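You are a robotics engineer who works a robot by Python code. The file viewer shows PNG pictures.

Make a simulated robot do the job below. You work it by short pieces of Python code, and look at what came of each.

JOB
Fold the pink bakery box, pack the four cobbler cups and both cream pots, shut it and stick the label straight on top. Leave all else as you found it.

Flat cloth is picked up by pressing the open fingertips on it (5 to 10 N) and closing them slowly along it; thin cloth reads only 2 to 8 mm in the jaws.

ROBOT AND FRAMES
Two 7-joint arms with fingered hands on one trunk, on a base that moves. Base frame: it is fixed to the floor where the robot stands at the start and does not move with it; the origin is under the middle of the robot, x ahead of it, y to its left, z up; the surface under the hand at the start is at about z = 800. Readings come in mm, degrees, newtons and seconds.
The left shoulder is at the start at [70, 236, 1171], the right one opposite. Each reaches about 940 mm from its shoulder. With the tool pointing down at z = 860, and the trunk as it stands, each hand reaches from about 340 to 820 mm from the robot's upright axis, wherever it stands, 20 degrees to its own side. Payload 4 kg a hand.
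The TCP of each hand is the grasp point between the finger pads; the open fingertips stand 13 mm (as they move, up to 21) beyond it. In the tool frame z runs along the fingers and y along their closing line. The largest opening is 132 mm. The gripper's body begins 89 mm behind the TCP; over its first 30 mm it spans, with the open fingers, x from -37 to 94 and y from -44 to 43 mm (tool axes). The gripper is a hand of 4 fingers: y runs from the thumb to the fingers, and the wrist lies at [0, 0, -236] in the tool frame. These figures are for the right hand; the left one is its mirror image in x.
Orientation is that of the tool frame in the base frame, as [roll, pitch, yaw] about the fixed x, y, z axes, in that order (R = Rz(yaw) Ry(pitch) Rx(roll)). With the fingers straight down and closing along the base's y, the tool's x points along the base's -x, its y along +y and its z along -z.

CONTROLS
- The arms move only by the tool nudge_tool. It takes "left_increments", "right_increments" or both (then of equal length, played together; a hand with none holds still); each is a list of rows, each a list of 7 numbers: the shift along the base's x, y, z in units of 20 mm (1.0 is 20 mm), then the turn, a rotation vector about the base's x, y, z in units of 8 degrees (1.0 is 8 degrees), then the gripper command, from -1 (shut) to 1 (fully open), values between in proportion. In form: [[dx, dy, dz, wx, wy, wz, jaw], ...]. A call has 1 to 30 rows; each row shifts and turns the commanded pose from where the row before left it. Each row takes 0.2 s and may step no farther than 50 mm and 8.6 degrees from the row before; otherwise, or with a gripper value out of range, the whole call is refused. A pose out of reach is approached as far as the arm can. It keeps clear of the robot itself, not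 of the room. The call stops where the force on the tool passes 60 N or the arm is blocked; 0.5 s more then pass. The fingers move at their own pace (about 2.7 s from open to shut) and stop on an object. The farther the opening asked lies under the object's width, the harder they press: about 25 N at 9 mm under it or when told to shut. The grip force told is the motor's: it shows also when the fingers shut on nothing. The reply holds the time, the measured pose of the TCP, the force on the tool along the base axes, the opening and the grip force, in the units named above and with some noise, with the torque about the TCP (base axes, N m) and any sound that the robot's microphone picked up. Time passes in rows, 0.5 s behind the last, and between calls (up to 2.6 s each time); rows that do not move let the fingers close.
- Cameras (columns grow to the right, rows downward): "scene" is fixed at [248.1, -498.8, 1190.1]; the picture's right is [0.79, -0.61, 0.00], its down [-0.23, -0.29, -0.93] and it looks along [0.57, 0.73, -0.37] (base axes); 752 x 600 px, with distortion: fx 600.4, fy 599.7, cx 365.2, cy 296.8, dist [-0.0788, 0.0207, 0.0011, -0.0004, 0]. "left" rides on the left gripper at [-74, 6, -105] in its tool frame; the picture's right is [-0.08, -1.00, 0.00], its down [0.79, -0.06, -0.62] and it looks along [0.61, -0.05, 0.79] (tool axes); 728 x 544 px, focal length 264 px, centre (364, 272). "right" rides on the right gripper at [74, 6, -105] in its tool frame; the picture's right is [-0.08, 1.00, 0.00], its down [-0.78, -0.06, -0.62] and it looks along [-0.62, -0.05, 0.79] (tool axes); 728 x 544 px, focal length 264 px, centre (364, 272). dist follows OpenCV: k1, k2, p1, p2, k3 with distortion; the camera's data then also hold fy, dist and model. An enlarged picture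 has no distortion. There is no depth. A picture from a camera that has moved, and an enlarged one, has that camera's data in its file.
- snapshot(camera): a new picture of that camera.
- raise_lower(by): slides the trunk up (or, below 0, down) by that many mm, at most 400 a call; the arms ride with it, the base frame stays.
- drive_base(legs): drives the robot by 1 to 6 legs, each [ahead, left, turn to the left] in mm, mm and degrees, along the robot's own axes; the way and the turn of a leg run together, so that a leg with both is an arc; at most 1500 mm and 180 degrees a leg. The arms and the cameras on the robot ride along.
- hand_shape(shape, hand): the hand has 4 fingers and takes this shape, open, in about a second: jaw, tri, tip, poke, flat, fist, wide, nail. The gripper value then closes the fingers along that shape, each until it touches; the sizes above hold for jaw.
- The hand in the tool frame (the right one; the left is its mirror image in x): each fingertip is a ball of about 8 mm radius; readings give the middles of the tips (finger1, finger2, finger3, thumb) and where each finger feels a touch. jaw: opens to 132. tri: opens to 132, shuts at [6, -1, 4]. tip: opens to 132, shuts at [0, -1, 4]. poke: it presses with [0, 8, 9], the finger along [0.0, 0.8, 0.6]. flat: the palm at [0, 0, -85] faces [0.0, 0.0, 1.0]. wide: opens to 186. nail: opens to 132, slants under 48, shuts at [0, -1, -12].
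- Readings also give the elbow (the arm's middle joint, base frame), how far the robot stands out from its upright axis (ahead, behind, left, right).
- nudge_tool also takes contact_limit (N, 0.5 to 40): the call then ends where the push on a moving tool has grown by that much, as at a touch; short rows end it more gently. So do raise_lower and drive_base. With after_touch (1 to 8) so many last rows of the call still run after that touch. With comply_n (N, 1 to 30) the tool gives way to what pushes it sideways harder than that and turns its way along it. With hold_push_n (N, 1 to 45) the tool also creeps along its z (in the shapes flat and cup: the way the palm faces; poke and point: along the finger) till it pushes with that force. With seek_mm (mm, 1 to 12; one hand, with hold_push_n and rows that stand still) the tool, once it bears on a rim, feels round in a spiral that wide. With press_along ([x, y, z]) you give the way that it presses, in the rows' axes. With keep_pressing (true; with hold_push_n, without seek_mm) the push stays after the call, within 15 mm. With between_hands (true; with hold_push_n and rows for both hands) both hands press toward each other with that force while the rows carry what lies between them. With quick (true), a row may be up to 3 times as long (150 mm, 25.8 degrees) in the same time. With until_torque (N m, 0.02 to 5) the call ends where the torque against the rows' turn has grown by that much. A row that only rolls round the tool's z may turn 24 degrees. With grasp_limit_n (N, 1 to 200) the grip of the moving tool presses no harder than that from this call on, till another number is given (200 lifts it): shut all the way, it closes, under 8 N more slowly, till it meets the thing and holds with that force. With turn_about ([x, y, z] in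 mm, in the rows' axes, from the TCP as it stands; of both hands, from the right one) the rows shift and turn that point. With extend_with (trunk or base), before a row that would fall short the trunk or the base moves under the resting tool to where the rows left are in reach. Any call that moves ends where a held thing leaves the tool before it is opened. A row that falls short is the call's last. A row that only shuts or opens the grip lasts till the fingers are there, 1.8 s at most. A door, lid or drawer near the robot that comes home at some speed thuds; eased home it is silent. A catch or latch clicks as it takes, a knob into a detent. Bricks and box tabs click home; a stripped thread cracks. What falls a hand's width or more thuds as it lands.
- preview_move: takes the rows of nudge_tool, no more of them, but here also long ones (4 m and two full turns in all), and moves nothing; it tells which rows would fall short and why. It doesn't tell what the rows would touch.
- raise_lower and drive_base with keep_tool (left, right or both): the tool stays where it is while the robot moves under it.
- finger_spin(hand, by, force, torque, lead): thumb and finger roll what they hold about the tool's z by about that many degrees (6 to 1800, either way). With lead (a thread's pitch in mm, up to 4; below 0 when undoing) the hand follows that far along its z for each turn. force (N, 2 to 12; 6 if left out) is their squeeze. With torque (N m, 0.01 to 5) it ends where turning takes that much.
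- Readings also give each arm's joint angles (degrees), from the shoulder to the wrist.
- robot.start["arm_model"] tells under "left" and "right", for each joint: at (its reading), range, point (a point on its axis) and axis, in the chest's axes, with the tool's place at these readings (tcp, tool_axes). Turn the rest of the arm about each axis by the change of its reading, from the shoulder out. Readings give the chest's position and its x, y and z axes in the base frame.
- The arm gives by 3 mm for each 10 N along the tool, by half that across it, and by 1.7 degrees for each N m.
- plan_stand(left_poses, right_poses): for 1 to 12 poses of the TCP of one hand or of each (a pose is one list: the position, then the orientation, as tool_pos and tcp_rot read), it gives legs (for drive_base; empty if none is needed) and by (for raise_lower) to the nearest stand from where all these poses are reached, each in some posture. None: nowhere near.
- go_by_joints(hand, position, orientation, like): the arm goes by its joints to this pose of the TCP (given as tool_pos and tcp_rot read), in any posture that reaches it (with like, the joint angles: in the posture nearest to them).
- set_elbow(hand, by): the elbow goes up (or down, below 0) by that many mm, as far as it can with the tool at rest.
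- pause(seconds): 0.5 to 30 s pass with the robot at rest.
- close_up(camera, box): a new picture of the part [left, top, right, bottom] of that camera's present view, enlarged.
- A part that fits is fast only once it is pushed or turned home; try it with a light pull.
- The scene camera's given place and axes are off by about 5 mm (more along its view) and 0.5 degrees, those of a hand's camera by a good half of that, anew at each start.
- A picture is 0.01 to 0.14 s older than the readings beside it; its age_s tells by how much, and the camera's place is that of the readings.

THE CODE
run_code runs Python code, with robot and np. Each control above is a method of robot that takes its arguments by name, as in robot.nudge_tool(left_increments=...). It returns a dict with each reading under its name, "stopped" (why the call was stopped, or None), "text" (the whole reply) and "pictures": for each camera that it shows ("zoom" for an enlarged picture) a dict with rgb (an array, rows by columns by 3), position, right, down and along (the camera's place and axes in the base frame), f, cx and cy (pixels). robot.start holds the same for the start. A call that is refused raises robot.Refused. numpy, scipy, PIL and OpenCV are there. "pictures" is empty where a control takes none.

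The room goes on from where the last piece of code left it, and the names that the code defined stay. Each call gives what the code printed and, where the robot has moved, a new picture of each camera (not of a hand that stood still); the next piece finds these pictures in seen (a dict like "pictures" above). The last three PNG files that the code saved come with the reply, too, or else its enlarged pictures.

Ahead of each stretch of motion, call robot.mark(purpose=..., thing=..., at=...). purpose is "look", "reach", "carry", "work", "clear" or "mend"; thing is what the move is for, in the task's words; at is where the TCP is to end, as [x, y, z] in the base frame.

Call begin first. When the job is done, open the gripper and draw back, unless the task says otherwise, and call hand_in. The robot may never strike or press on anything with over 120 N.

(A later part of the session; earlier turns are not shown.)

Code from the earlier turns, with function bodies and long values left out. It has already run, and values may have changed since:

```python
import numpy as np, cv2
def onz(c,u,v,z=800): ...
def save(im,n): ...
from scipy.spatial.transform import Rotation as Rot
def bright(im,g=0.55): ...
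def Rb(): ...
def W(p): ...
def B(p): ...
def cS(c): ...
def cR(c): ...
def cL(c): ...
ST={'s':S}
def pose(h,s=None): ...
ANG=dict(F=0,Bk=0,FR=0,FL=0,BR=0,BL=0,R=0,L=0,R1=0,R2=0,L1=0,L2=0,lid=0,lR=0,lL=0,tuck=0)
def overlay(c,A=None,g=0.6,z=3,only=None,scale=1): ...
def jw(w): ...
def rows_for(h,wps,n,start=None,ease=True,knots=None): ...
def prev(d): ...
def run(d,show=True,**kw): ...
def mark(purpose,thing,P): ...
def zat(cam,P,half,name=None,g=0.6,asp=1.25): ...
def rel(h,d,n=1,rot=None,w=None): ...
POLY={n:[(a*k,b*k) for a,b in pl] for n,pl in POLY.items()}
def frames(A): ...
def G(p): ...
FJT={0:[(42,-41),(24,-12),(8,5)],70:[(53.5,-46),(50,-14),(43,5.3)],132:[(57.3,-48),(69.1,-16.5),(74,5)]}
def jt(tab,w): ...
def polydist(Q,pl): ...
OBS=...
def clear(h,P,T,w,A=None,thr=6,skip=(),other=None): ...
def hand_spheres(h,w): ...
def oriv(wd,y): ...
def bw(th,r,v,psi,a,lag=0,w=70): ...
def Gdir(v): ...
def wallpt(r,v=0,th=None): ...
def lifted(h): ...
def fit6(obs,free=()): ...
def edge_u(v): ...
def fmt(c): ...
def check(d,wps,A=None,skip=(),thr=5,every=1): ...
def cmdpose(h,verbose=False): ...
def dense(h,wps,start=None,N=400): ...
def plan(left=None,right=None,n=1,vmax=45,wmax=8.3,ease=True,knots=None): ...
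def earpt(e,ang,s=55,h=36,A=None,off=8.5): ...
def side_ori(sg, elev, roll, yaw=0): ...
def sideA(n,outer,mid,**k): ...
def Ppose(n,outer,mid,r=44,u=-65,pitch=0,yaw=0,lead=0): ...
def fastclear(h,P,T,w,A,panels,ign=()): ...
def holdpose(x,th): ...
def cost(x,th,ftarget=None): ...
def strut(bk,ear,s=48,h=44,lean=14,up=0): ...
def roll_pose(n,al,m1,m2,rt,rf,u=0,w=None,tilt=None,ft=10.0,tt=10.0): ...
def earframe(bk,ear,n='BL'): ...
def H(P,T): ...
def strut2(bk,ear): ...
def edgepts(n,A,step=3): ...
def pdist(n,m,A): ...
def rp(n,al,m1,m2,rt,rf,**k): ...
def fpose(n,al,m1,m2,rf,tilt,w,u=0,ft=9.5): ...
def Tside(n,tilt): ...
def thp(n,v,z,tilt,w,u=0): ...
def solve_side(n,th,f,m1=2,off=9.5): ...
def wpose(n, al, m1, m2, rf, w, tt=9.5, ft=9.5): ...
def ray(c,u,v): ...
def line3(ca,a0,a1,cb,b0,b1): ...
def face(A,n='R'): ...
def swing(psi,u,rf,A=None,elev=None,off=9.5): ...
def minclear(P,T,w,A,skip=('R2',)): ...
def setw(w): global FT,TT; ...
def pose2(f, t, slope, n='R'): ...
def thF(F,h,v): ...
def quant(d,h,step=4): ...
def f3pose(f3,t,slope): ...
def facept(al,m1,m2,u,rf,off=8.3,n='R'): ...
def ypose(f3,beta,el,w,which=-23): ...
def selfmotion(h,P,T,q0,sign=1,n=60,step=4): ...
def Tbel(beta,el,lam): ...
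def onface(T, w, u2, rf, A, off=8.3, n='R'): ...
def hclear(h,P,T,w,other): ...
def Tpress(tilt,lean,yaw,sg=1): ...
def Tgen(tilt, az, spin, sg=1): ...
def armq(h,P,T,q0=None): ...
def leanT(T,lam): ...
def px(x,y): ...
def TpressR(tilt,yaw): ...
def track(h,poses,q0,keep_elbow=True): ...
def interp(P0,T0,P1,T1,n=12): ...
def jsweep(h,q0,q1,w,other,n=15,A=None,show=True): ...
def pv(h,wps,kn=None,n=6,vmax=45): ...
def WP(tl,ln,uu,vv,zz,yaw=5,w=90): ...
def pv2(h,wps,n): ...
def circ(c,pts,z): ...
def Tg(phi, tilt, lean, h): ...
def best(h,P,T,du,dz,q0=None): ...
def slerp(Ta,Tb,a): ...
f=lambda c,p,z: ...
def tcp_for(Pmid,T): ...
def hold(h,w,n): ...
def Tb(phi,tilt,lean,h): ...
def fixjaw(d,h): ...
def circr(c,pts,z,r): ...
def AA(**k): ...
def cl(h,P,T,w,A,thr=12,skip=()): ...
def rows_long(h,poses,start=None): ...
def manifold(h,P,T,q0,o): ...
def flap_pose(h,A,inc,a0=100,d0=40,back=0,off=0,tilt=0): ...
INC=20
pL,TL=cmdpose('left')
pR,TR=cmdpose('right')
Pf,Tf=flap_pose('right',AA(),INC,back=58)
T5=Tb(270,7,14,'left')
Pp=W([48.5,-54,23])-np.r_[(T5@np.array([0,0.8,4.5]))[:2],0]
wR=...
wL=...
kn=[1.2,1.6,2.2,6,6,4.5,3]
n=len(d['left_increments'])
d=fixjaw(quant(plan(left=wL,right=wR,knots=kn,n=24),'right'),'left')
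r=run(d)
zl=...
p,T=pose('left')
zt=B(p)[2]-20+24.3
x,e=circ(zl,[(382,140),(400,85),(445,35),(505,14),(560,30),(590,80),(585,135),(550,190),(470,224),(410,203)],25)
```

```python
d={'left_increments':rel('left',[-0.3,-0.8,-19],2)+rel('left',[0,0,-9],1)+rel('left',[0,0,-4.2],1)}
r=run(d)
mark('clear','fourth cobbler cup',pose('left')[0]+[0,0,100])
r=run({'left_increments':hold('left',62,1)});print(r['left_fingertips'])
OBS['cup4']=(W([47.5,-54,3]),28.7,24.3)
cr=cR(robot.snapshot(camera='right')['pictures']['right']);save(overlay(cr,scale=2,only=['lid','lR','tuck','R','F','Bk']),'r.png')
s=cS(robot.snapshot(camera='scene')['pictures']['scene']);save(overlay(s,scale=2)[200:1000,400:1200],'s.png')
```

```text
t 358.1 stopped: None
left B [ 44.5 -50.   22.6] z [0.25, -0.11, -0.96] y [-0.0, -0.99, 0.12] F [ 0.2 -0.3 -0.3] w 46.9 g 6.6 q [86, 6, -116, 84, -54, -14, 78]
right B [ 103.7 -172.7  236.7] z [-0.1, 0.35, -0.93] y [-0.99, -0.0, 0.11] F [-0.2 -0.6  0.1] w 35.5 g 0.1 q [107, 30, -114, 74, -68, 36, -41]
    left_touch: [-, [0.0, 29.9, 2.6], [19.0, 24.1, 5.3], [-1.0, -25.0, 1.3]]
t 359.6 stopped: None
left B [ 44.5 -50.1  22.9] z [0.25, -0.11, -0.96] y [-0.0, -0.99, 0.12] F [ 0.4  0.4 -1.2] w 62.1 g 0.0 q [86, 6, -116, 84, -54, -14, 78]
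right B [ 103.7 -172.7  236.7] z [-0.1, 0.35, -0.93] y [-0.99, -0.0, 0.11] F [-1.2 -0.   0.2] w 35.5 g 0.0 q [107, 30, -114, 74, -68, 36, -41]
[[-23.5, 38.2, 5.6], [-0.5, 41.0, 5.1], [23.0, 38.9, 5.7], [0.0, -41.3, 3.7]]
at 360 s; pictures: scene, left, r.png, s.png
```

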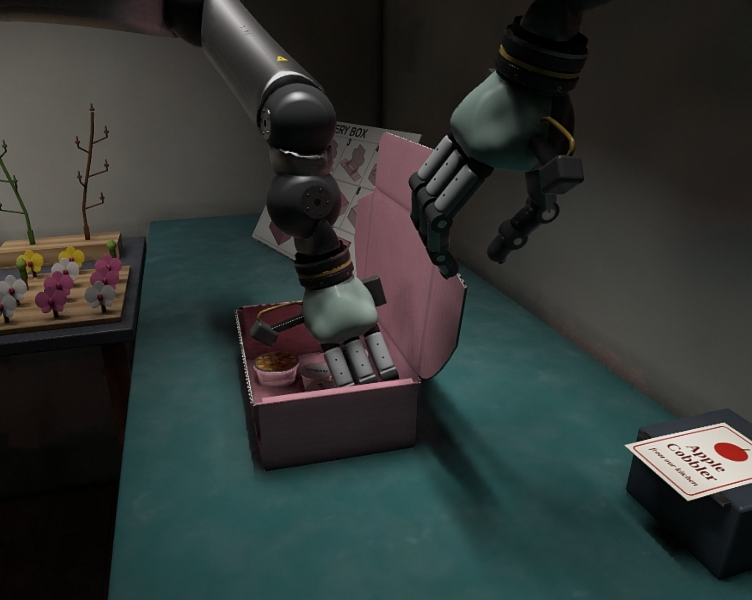

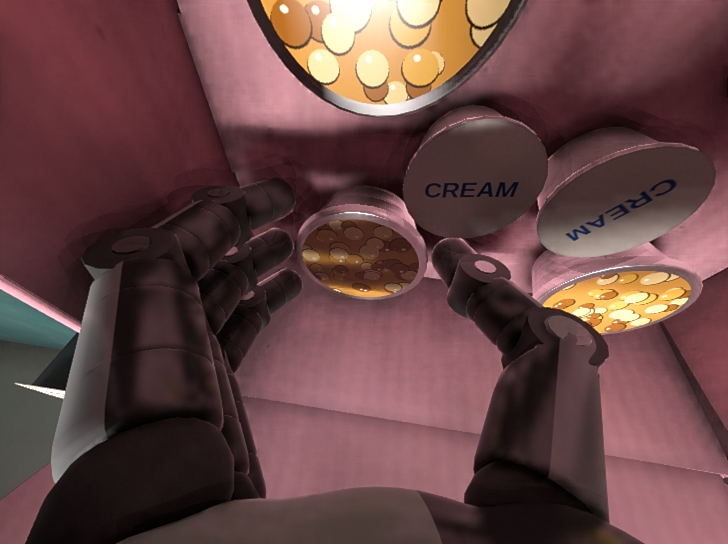

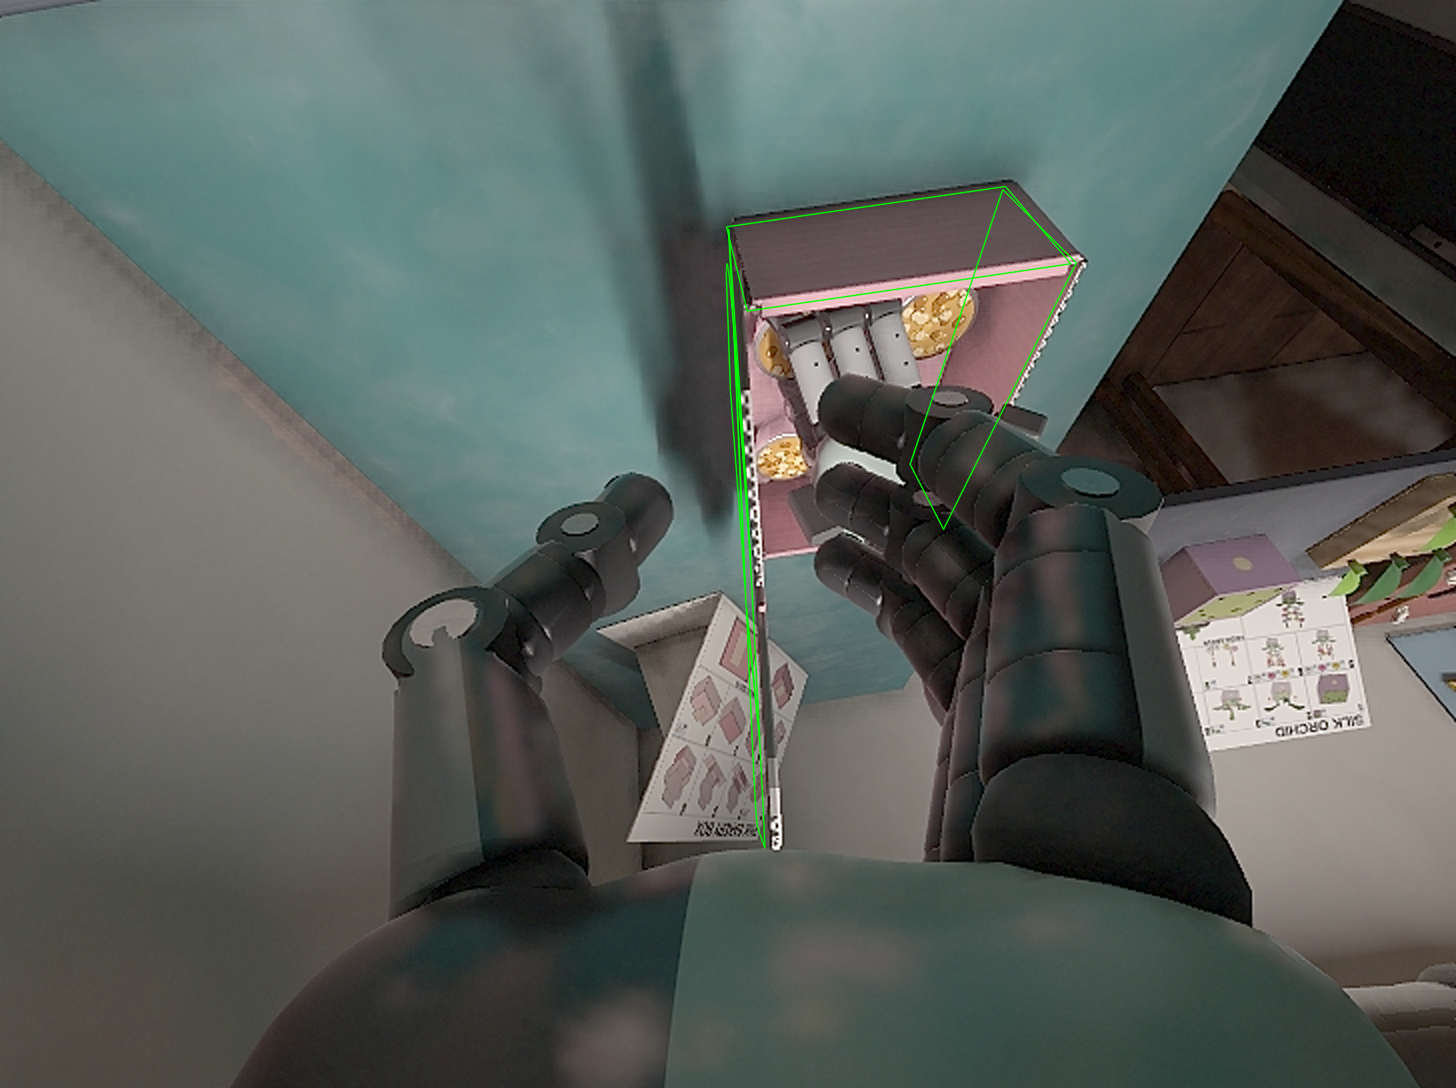

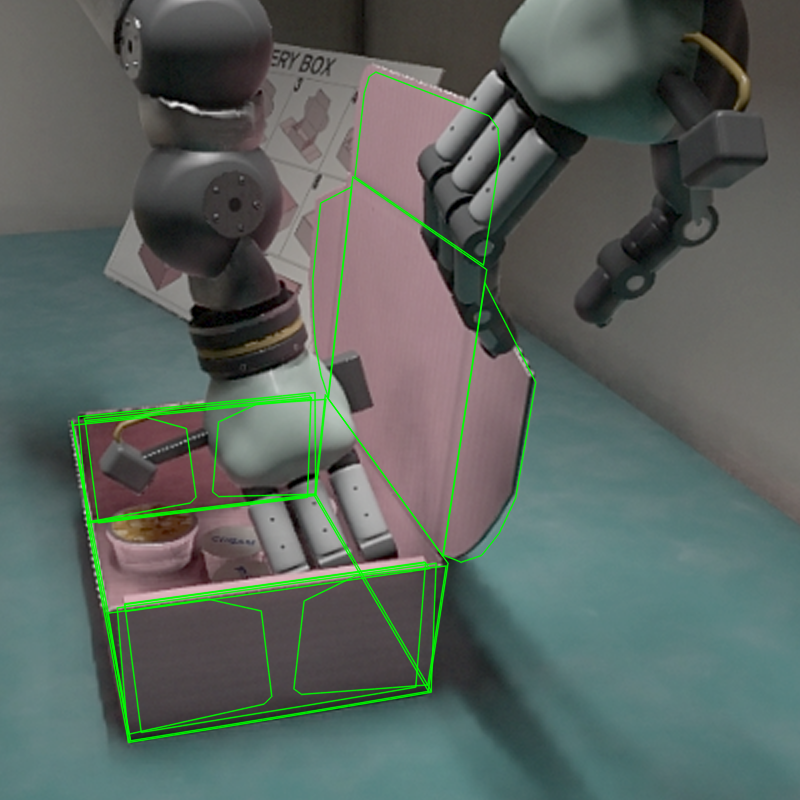

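```python
ANG['Bk']=84.7;ANG['lid']=0
def lever_pose(e,w,A=None,v0=55,dn=10,gap=0.7,lean=0,up=0):
    A=A or AA(tuck=0);M=frames(A)['lid'];F=W(M[:3,:3]@np.array([309.5-dn+up,v0,3+8.3+gap])+M[:3,3])
    T=Tb(180,-(90-e),lean,'left');return F-T@np.r_[0,jt(FJT,w)[2]],T
from scipy.optimize import brentq
for w in(10,14,20):
    out=[]
    for e in(75,65,55,45,35,25,15):
        P,T=lever_pose(e,w);th=0
        def g(t):
            c=clear('left',P,T,w,AA(tuck=t),thr=60).get('tuck',[]);n,C,R_=hand_spheres('left',w);X=B(P+C@T.T);M=frames(AA(tuck=t))['tuck'];L=(X-M[:3,3])@M[:3,:3]
            m=np.array([s.startswith('th') for s in n]);return (polydist(L[m],POLY['tuck'])-R_[m]).min(),L[m]
        ts=np.arange(80,-1,-1.);res=None
        for t in ts:
            dmin,_=g(t)
            if dmin<0: res=t;break
        out.append((e,res,round(g(0)[0],1) if res is None else ''))
    print(w,out)
pL,TL=cmdpose('left');ps=[(pL+[0,0,120],TL),(W([20,30,300]),lever_pose(75,36)[1]),lever_pose(75,36,up=80)]+[lever_pose(e,13) for e in(72,60,48,36,26,16,8)]
print(robot.preview_move(left_increments=rows_long('left',ps,(pL,TL)))['text'].split('\n')[0][:300])
q=ST['s']['left_joint angles']
for P,T in ps:
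    q,txt=armq('left',P,T,q);print(B(P).round(),txt)
```

```text
10 [(75, None, np.float64(2.5)), (65, np.float64(6.0), ''), (55, np.float64(16.0), ''), (45, np.float64(25.0), ''), (35, np.float64(33.0), ''), (25, np.float64(43.0), ''), (15, np.float64(52.0), '')]
14 [(75, None, np.float64(4.7)), (65, np.float64(4.0), ''), (55, np.float64(13.0), ''), (45, np.float64(22.0), ''), (35, np.float64(31.0), ''), (25, np.float64(38.0), ''), (15, np.float64(46.0), '')]
20 [(75, None, np.float64(8.0)), (65, np.float64(0.0), ''), (55, np.float64(8.0), ''), (45, np.float64(17.0), ''), (35, np.float64(25.0), ''), (25, np.float64(32.0), ''), (15, np.float64(41.0), '')]
left hand would fall short: row 10 (row 10: joint 3, 5 at its end (1 is at the shoulder); short by 4.0 mm and 9.0 degrees; another posture of the arm reaches the last pose; with extend_with the robot looks for a place from which the rows are in reach)
[ 46. -52. 144.] q [  97    9 -107   92  -65   -7   83] err 0 0 margin 19 elbow G [-114.  222.  524.] wrist G [-40. -39. 449.]
[ 20.  30. 300.] q [ 125   16 -113  108  -68   13    0] err 0 0 margin 16 elbow G [-173.  265.  678.] wrist G [-96.   5. 598.]
[121.  55. 313.] q [ 120   14 -115   85  -69   16  -19] err 0 0 margin 15 elbow G [-156.  252.  655.] wrist G [  2.  23. 608.]
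[103.  55. 231.] q [ 110   18 -113   94  -68    1  -14] err 0 0 margin 16 elbow G [-138.  274.  600.] wrist G [-14.  30. 530.]
[100.  55. 233.] q [ 109   21 -111  105  -68  -16   -7] err 0 0 margin 16 elbow G [-140.  290.  593.] wrist G [-56.  33. 514.]
[ 98.  55. 235.] q [ 108   21 -113  113  -69  -33    0] err 0 0 margin 15 elbow G [-137.  291.  583.] wrist G [-91.  30. 488.]
[ 95.  55. 236.] q [ 107   17 -117  117  -72  -49   11] err 0 0 margin 12 elbow G [-130.  271.  577.] wrist G [-122.   18.  452.]
[ 92.  55. 237.] q [ 109    7 -128  119  -79  -59   32] err 0 0 margin 5 elbow G [-125.  211.  588.] wrist G [-150.   -5.  409.]
[ 89.  55. 237.] q [ 114  -17 -147  117  -84  -57   66] err 3 1 margin 0 elbow G [-151.   77.  604.] wrist G [-186.  -30.  345.]
[ 87.  55. 237.] q [ 112  -15 -147  114  -84  -62   62] err 24 6 margin 0 elbow G [-143.   92.  596.] wrist G [-168.  -27.  342.]
at 360 s; pictures: scene
```

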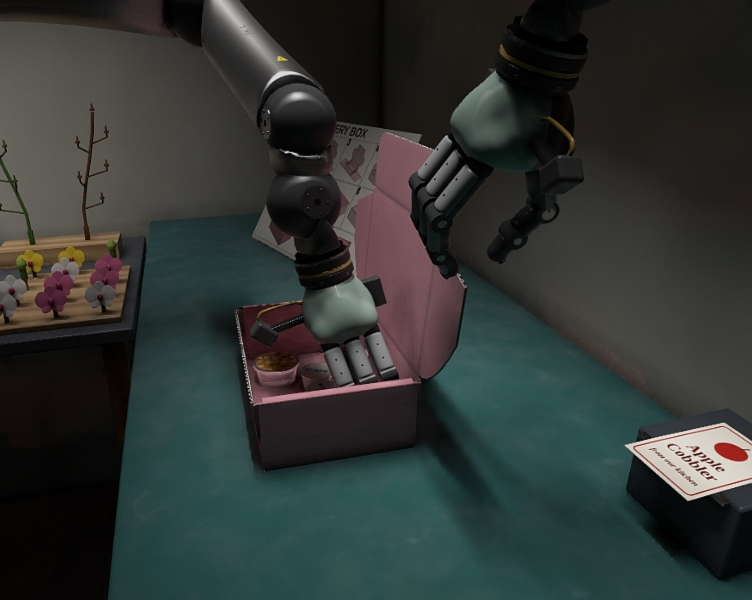

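```python
LV=dict(v0=62,dn=12,lean=12)
pL,TL=cmdpose('left');pR,TR=cmdpose('right')
P0,T0=lever_pose(78,12,**LV);Pu,_=lever_pose(78,12,up=100,**LV)
Pf,Tf=flap_pose('right',AA(),INC)
wL=[(pL+Rb()@[-0.5,0,16],TL,62),(pL+Rb()@[-5,3,55],TL,62),(W([22,-5,170]),slerp(TL,T0,0.15),52),(W([30,50,300]),slerp(TL,T0,0.7),42),(Pu+Rb()@[-6,0,3],T0,38),(P0+(Pu-P0)*0.45,T0,30),(P0,T0,16)]
wR=[(pR,TR,36)]*4+[(pR+(Pf-pR)*0.15,Tf,32),(pR+(Pf-pR)*0.65,Tf,26),(Pf,Tf,16)]
kn=[1.2,1.6,4,5,4,3,3]
d=quant(quant(plan(left=wL,right=wR,knots=kn,n=24),'left'),'right');prev(d)
check(d,{'left':wL,'right':wR,'knots':kn},thr=10,skip=('base','table'))
n=len(d['left_increments'])
for a,b,j in zip(rows_for('left',wL,n,knots=kn)[1],rows_for('right',wR,n,knots=kn)[1],d['left_increments']): print(B(a[0]).round(),B(b[0]).round(),round((j[6]+1)*66))
ps=[(pL+[0,0,120],TL),(W([20,30,300]),T0),(Pu,T0)]+[lever_pose(e,12,**LV) for e in(78,60,48,36,26,18,10)]
print(robot.preview_move(left_increments=rows_long('left',ps,(pL,TL)))['text'].split('\n')[0][:300])
q=ST['s']['left_joint angles']
for P,T in ps:
    q,txt=armq('left',P,T,q);print(B(P).round(),txt)
```

```text
29 rows: every row is in reach
left fingertips at the last pose, as now bent (base frame): [[684.0, 93.0, 1009.0], [672.0, 74.0, 1013.0], [664.0, 52.0, 1018.0], [746.0, 43.0, 1032.0]]
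right fingertips at the last pose, as now bent (base frame): [[589.0, -146.0, 972.0], [597.0, -126.0, 979.0], [606.0, -106.0, 987.0], [647.0, -147.0, 976.0]]
0 {'left': {'Bk': (3.8, 'f3tip'), 'BR': (8.2, 'f1prox'), 'R1': (5.8, 'f2prox'), 'R2': (3.5, 'f1prox'), 'cup4': (0.3, 'f2tip')}}
1 {'left': {'Bk': (4.9, 'f3tip'), 'BR': (9.7, 'f1mid'), 'R1': (5.1, 'f1prox'), 'R2': (3.6, 'f1prox'), 'cup4': (3.8, 'f2tip')}}
2 {'left': {'Bk': (7.5, 'f3tip'), 'R1': (7.5, 'f1mid'), 'R2': (6.1, 'f1mid')}}
23 {'left': {'tuck': (9.2, 'f1tip')}}
24 {'left': {'tuck': (6.0, 'f1tip')}}
25 {'left': {'lid': (5.1, 'f1tip'), 'tuck': (3.3, 'f1tip')}, 'right': {'lR': (9.0, 'f1tip')}}
26 {'left': {'lid': (0.4, 'f1tip'), 'tuck': (1.8, 'f1tip')}, 'right': {'lR': (6.9, 'f1tip')}}
27 {'left': {'lid': (0.9, 'f1tip'), 'tuck': (4.6, 'f3tip')}, 'right': {'lR': (7.1, 'f1tip')}}
28 {'left': {'lid': (1.2, 'f1tip'), 'tuck': (4.6, 'thprox')}, 'right': {'lR': (7.2, 'f1tip')}}
[ 46. -52.  28.] [ 104. -172.  236.] 62
[ 46. -52.  36.] [ 104. -172.  236.] 62
[ 45. -51.  52.] [ 104. -172.  236.] 62
[ 42. -50.  73.] [ 104. -172.  236.] 62
[ 39. -46.  92.] [ 104. -172.  236.] 62
[ 34. -39. 110.] [ 104. -172.  236.] 58
[ 29. -29. 127.] [ 104. -172.  236.] 58
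[ 25. -18. 145.] [ 104. -172.  236.] 52
[ 22.  -8. 163.] [ 104. -172.  236.] 52
[ 22.   1. 183.] [ 104. -172.  236.] 52
[ 23.  11. 207.] [ 104. -172.  236.] 52
[ 24.  21. 231.] [ 104. -172.  236.] 47
[ 25.  31. 255.] [ 104. -172.  236.] 47
[ 26.  40. 276.] [ 104. -172.  236.] 42
[ 29.  47. 293.] [ 104. -172.  236.] 42
[ 32.  51. 303.] [ 104. -172.  236.] 42
[ 45.  55. 312.] [ 104. -172.  235.] 42
[ 66.  59. 320.] [ 104. -171.  234.] 42
[ 87.  61. 326.] [ 103. -171.  232.] 42
[102.  63. 329.] [ 103. -170.  230.] 38
[106.  63. 329.] [ 103. -169.  227.] 38
[107.  63. 317.] [ 102. -167.  220.] 38
[107.  63. 298.] [ 101. -163.  212.] 32
[107.  63. 279.] [  99. -160.  204.] 32
[107.  63. 265.] [  98. -158.  198.] 27
[106.  63. 252.] [  98. -156.  193.] 22
[105.  63. 240.] [  97. -154.  188.] 16
[103.  63. 231.] [  96. -153.  184.] 16
[103.  63. 227.] [  96. -153.  182.] 16
every row is in reach
[ 46. -52. 144.] q [  97    9 -107   92  -65   -7   83] err 0 0 margin 19 elbow G [-114.  222.  524.] wrist G [-40. -39. 449.]
[ 20.  30. 300.] q [ 118   28 -106  110  -65   12   -7] err 0 0 margin 19 elbow G [-172.  332.  635.] wrist G [-78.  69. 597.]
[112.  63. 327.] q [ 118   25 -109   89  -66   19  -24] err 0 0 margin 18 elbow G [-166.  316.  636.] wrist G [  6.  93. 621.]
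[103.  63. 227.] q [ 104   28 -106   92  -64    7  -25] err 0 0 margin 20 elbow G [-147.  330.  565.] wrist G [ 12. 100. 527.]
[100.  63. 231.] q [ 98  35 -99 109 -63 -20 -23] err 0 0 margin 21 elbow G [-161.  370.  532.] wrist G [-49. 113. 504.]
[ 97.  63. 233.] q [ 90  39 -94 117 -61 -38 -26] err 0 0 margin 23 elbow G [-170.  388.  494.] wrist G [-82. 121. 475.]
[ 94.  63. 234.] q [ 73  43 -82 122 -52 -58 -43] err 0 0 margin 22 elbow G [-196.  409.  418.] wrist G [-109.  141.  427.]
[ 92.  63. 234.] q [ 62  48 -88 126   0 -66 -91] err 0 0 margin 18 elbow G [-233.  432.  376.] wrist G [-150.  164.  341.]
[ 90.  63. 234.] q [  58   44  -99  124   48  -61 -132] err 0 0 margin 20 elbow G [-233.  414.  346.] wrist G [-189.  145.  271.]
[ 88.  63. 234.] q [  44   40  -90  121   60  -48 -151] err 0 0 margin 21 elbow G [-265.  397.  287.] wrist G [-213.  126.  232.]
at 360 s; pictures: scene
```

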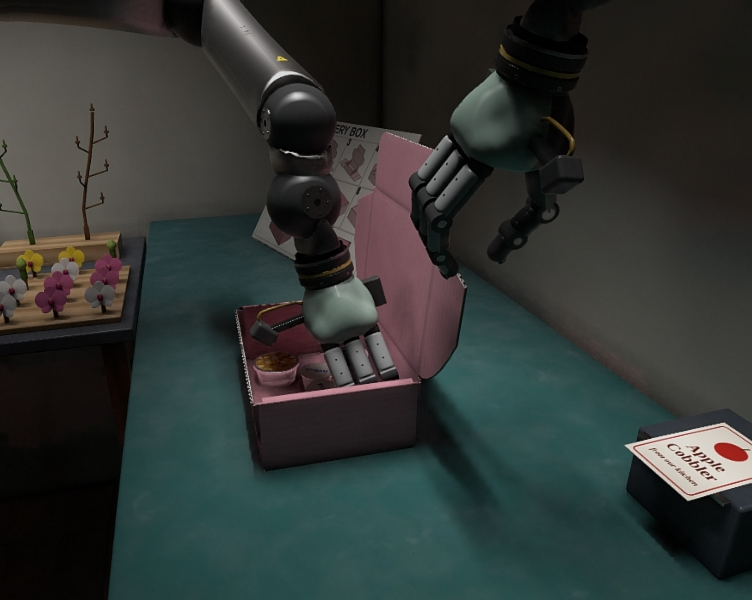

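```python
wL=[(pL+Rb()@[-0.5,0,16],TL,62),(pL+Rb()@[-5,3,55],TL,62),(W([22,-5,170]),slerp(TL,T0,0.15),52),(W([32,50,305]),slerp(TL,T0,0.7),42),(Pu+Rb()@[-4,0,3],T0,38),(P0+(Pu-P0)*0.45+Rb()@[0,0,0],T0,34),(P0+Rb()@[-1,0,0],T0,20)]
kn=[1.2,1.6,3.6,4.6,4,3,3]
d=quant(quant(plan(left=wL,right=wR,knots=kn,n=24),'left'),'right');prev(d)
check(d,{'left':wL,'right':wR,'knots':kn},thr=4,skip=('base','table'))
mark('reach','tuck flap and right side flap of the lid',P0)
r=run(d)
cl_=cL(robot.snapshot(camera='left')['pictures']['left']);save(overlay(cl_,scale=2,only=['lid','lL','tuck','L','F','Bk']),'l.png')
cr=cR(robot.snapshot(camera='right')['pictures']['right']);save(overlay(cr,scale=2,only=['lid','lR','tuck','R','F','Bk']),'r.png')
zs=zat('scene',W([10,0,25]),100,'in.png',0.7)
```

```text
30 rows: every row is in reach
left fingertips at the last pose, as now bent (base frame): [[683.0, 93.0, 1009.0], [671.0, 74.0, 1013.0], [663.0, 52.0, 1018.0], [745.0, 44.0, 1032.0]]
right fingertips at the last pose, as now bent (base frame): [[589.0, -146.0, 972.0], [597.0, -126.0, 979.0], [606.0, -106.0, 987.0], [647.0, -147.0, 976.0]]
0 {'left': {'Bk': (3.8, 'f3tip'), 'R2': (3.5, 'f1prox'), 'cup4': (0.3, 'f2tip')}}
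1 {'left': {'R2': (3.5, 'f1prox'), 'cup4': (3.1, 'f2tip')}}
27 {'left': {'lid': (3.2, 'f1tip')}}
28 {'left': {'lid': (3.7, 'f1tip')}}
29 {'left': {'tuck': (3.9, 'thprox')}}
t 366.7 stopped: None
left B [102.2  64.5 227.8] z [0.2, -0.21, -0.96] y [-0.98, 0.0, -0.21] F [ 0.  -0.1  0.7] w 19.5 g 0.0 q [114, 25, -119, 95, -53, 13, -19]
right B [  98.2 -153.3  181.2] z [-0.09, 0.34, -0.94] y [-1.0, 0.0, 0.1] F [1.  0.4 0.2] w 16.5 g 0.0 q [101, 31, -112, 78, -63, 30, -38]
at 367 s; pictures: scene, right, left, l.png, r.png, in.png
```

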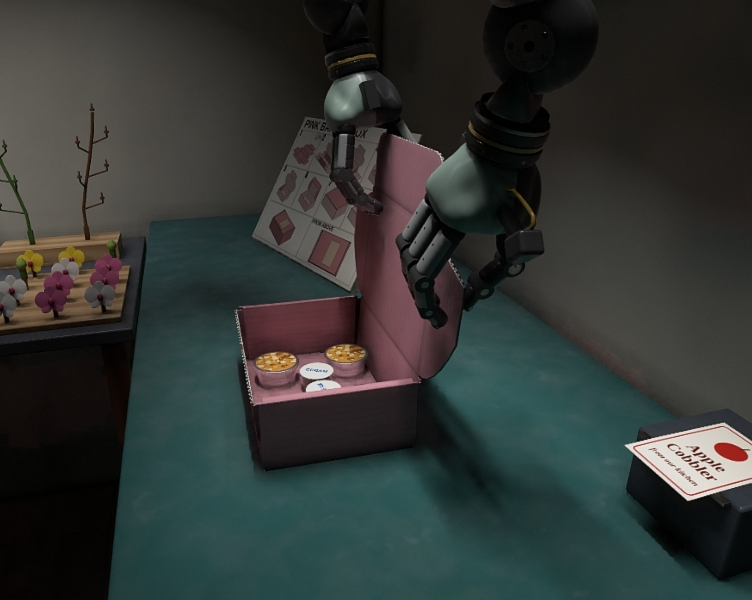

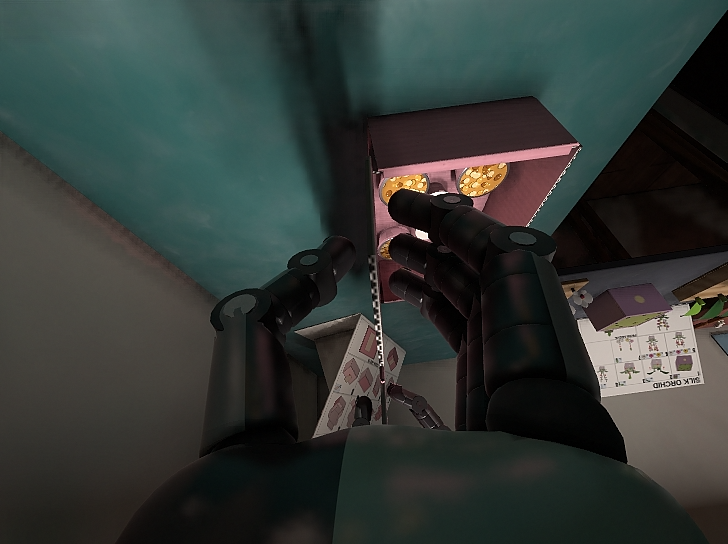

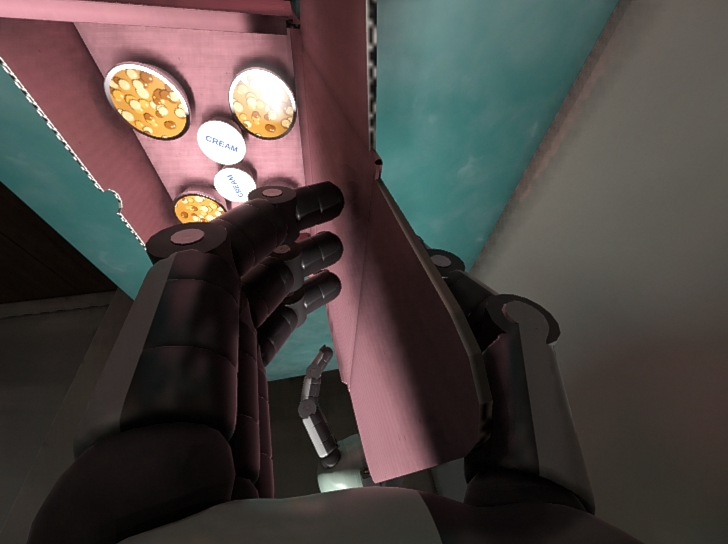

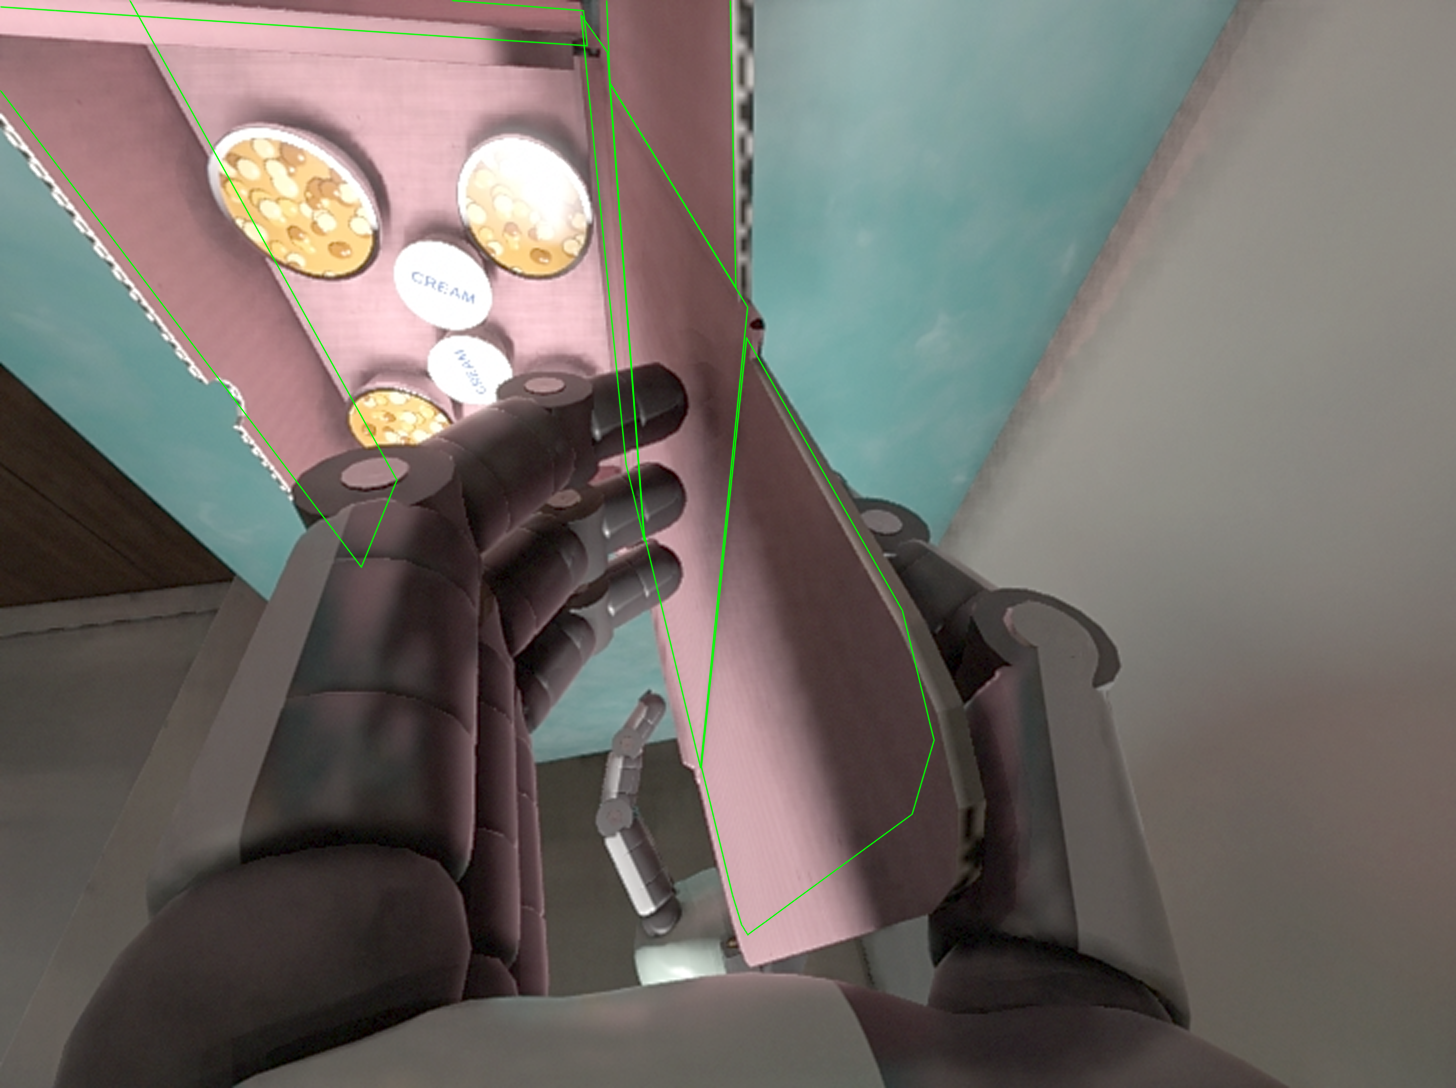

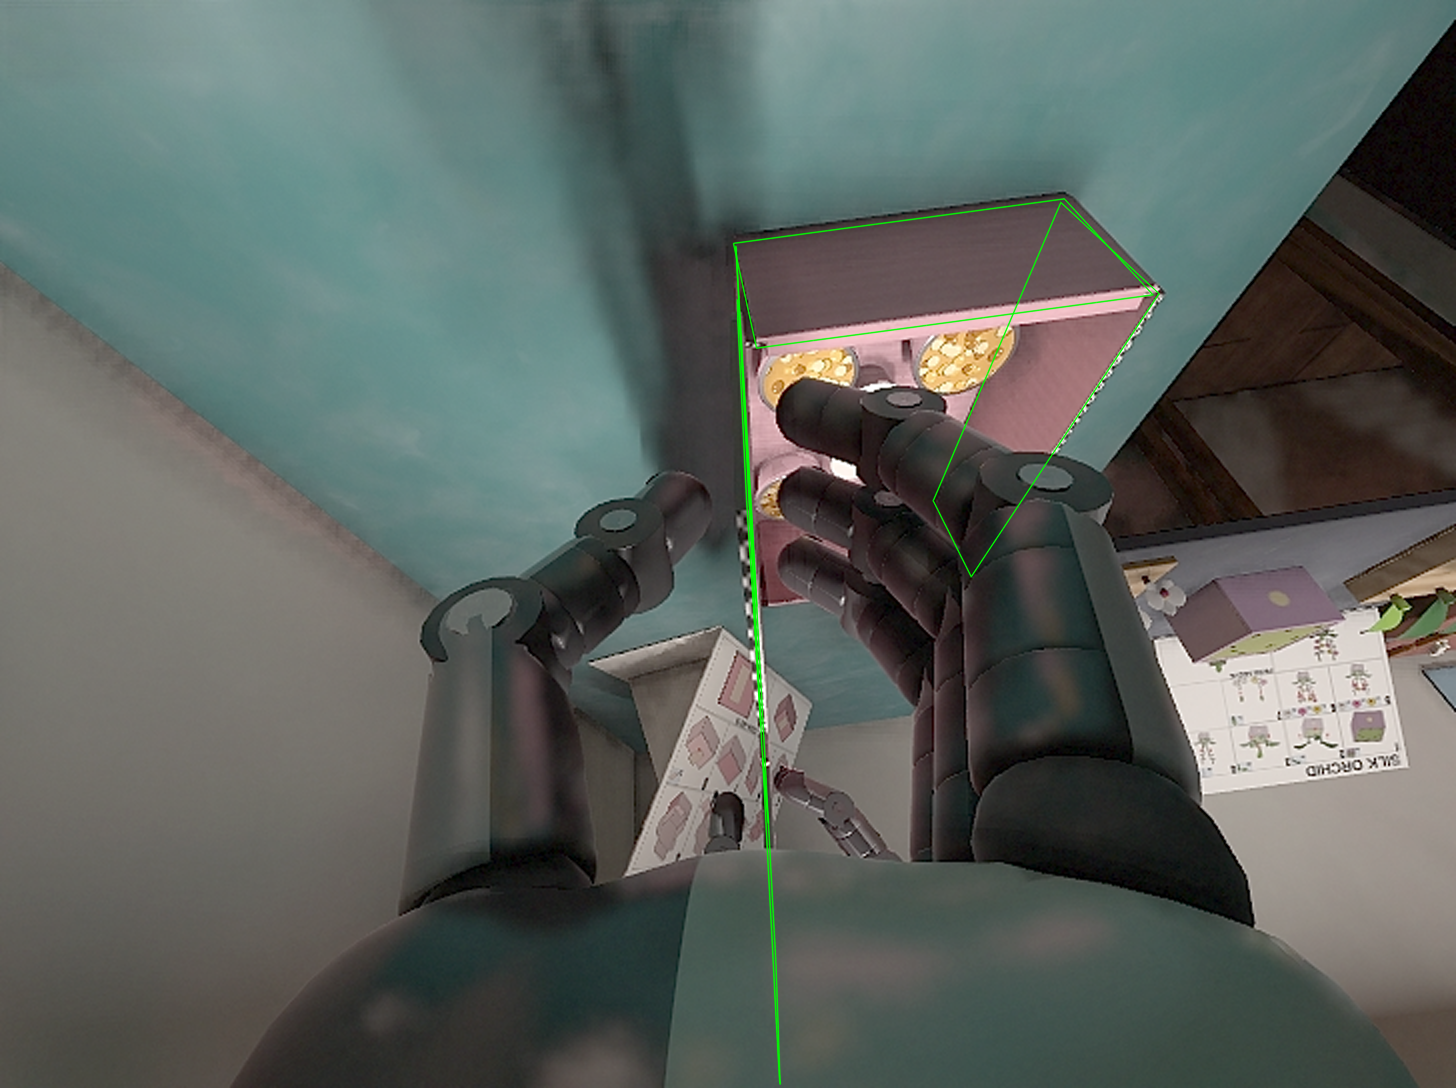

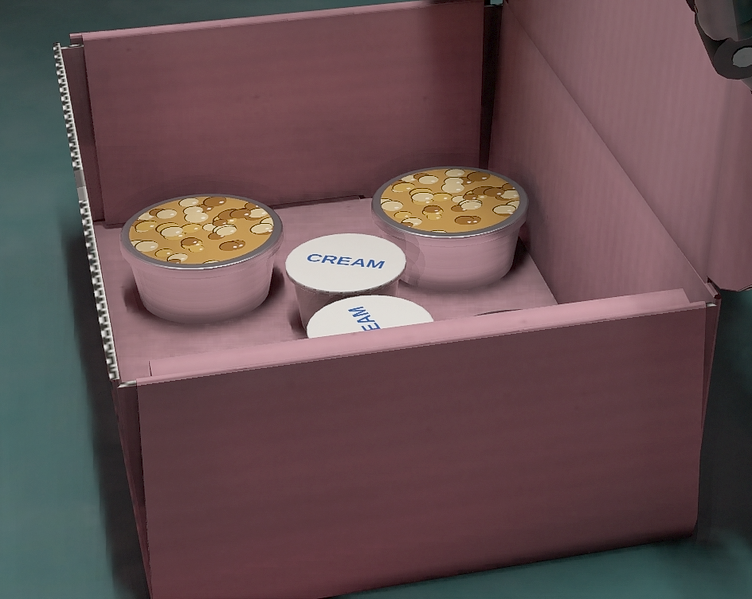

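```python
def rows_seq(h,poses,ws,start=None):
    p,T=start or cmdpose(h);R=[]
    for (P,Tn),w in zip(poses,ws):
        R.append([float(x) for x in list((P-p)/20)+list(np.degrees(Rot.from_matrix(Tn@T.T).as_rotvec())/8)+[jw(w)]]);p,T=P,Tn
    return R
es=[76,72,66,60,54,48,42,36,30,25,21]
RL=rows_seq('left',[lever_pose(e,12,**LV) for e in es],[12]*len(es))
d={'left_increments':hold('left',12,1)+RL,'right_increments':hold('right',0,len(es)+1)}
prev(d)
mark('work','fold the tuck flap',lever_pose(21,12,**LV)[0])
r=run(d,grasp_limit_n=200)
print(r['left_torque'],r['right_torque'],r['left_fingertips'],r['right_fingertips'])
cr=cR(robot.snapshot(camera='right')['pictures']['right'])
s=cS(robot.snapshot(camera='scene')['pictures']['scene']);save(overlay(s,AA(tuck=45),scale=2)[0:1000,400:1200],'s.png')
```

```text
12 rows: every row is in reach
left fingertips at the last pose, as now bent (base frame): [[707.0, 83.0, 1014.0], [695.0, 64.0, 1016.0], [682.0, 45.0, 1017.0], [706.0, 59.0, 1051.0]]
right fingertips at the last pose, as now bent (base frame): [[598.0, -150.0, 972.0], [607.0, -130.0, 979.0], [615.0, -110.0, 987.0], [638.0, -143.0, 978.0]]
t 370.2 stopped: None
left B [ 91.   62.9 234.7] z [0.91, -0.2, -0.36] y [-0.37, -0.01, -0.93] F [-0.7 -1.2  2.1] w 12.4 g 1.2 q [110, 29, -143, 127, 6, -70, -50]
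right B [  97.7 -153.8  182.3] z [-0.09, 0.34, -0.94] y [-1.0, -0.0, 0.09] F [0.5 0.5 0.5] w 0.8 g 25.4 q [101, 30, -112, 77, -63, 30, -38]
    left_touch: [[-28.3, 18.3, 15.2], -, -, [-0.8, -30.1, -56.8]]
    right_touch: [[23.4, 1.8, 2.9], [-0.1, 2.9, 4.0], [-22.8, 1.5, 4.0], [-0.7, -1.2, 3.8]]
[0.17, 0.26, 0.08] [0.02, -0.05, 0.02] [[-23.5, 17.5, 5.3], [0.1, 13.8, 4.3], [23.5, 13.8, 5.0], [-0.1, -15.1, 3.0]] [[22.8, 8.1, 4.7], [0.0, 6.5, 4.7], [-23.7, 6.5, 5.1], [0.0, -8.4, 1.7]]
at 370 s; pictures: scene, right, left, s.png
```

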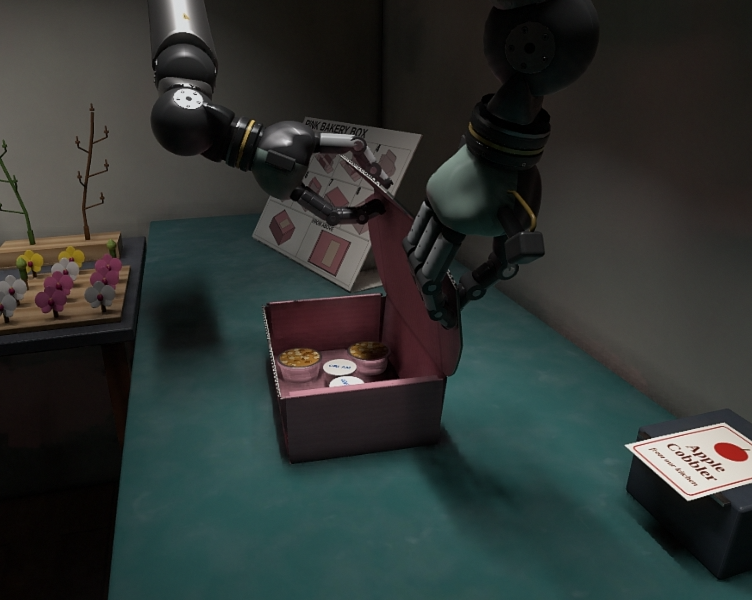

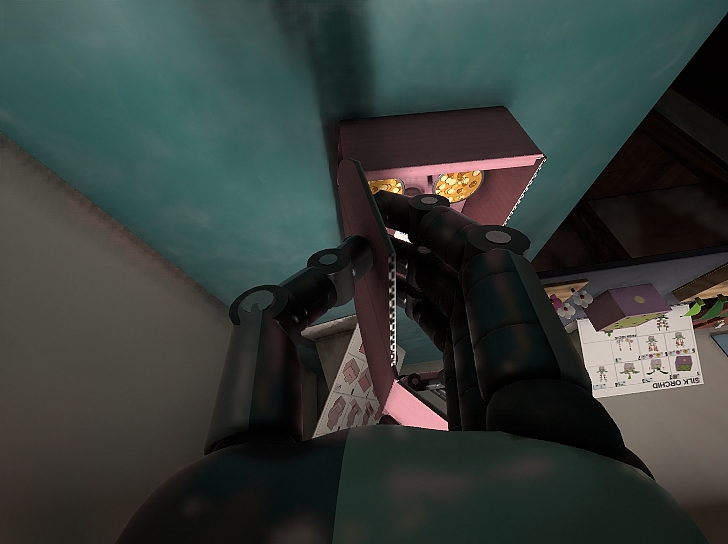

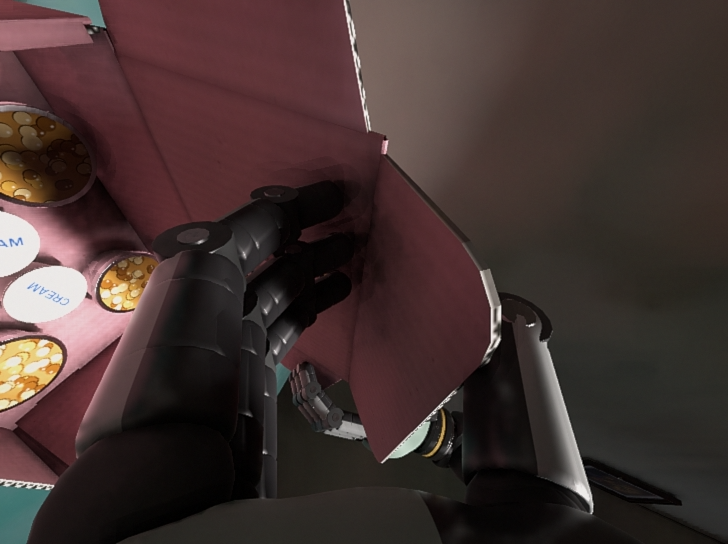

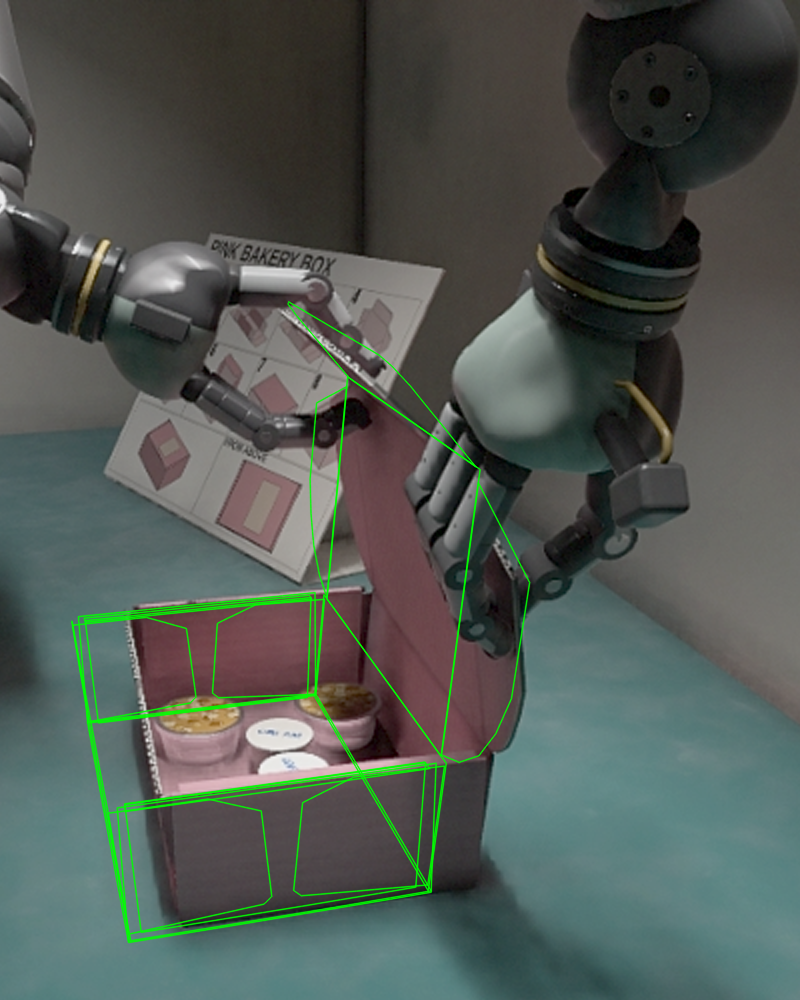

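```python
zb=zat('scene',W([30,0,70]),140);save(cv2.resize(bright(zb['rgb'],0.55),None,fx=2,fy=2,interpolation=cv2.INTER_CUBIC),'box0.png')
cl_=cL(robot.snapshot(camera='left')['pictures']['left']);save(cv2.resize(bright(cl_['rgb'],0.55),None,fx=2,fy=2,interpolation=cv2.INTER_CUBIC),'l.png')
save(cv2.resize(bright(cr['rgb'],0.55),None,fx=2,fy=2,interpolation=cv2.INTER_CUBIC),'r.png')
```

```text
at 370 s; pictures: box0.png, l.png, r.png
```

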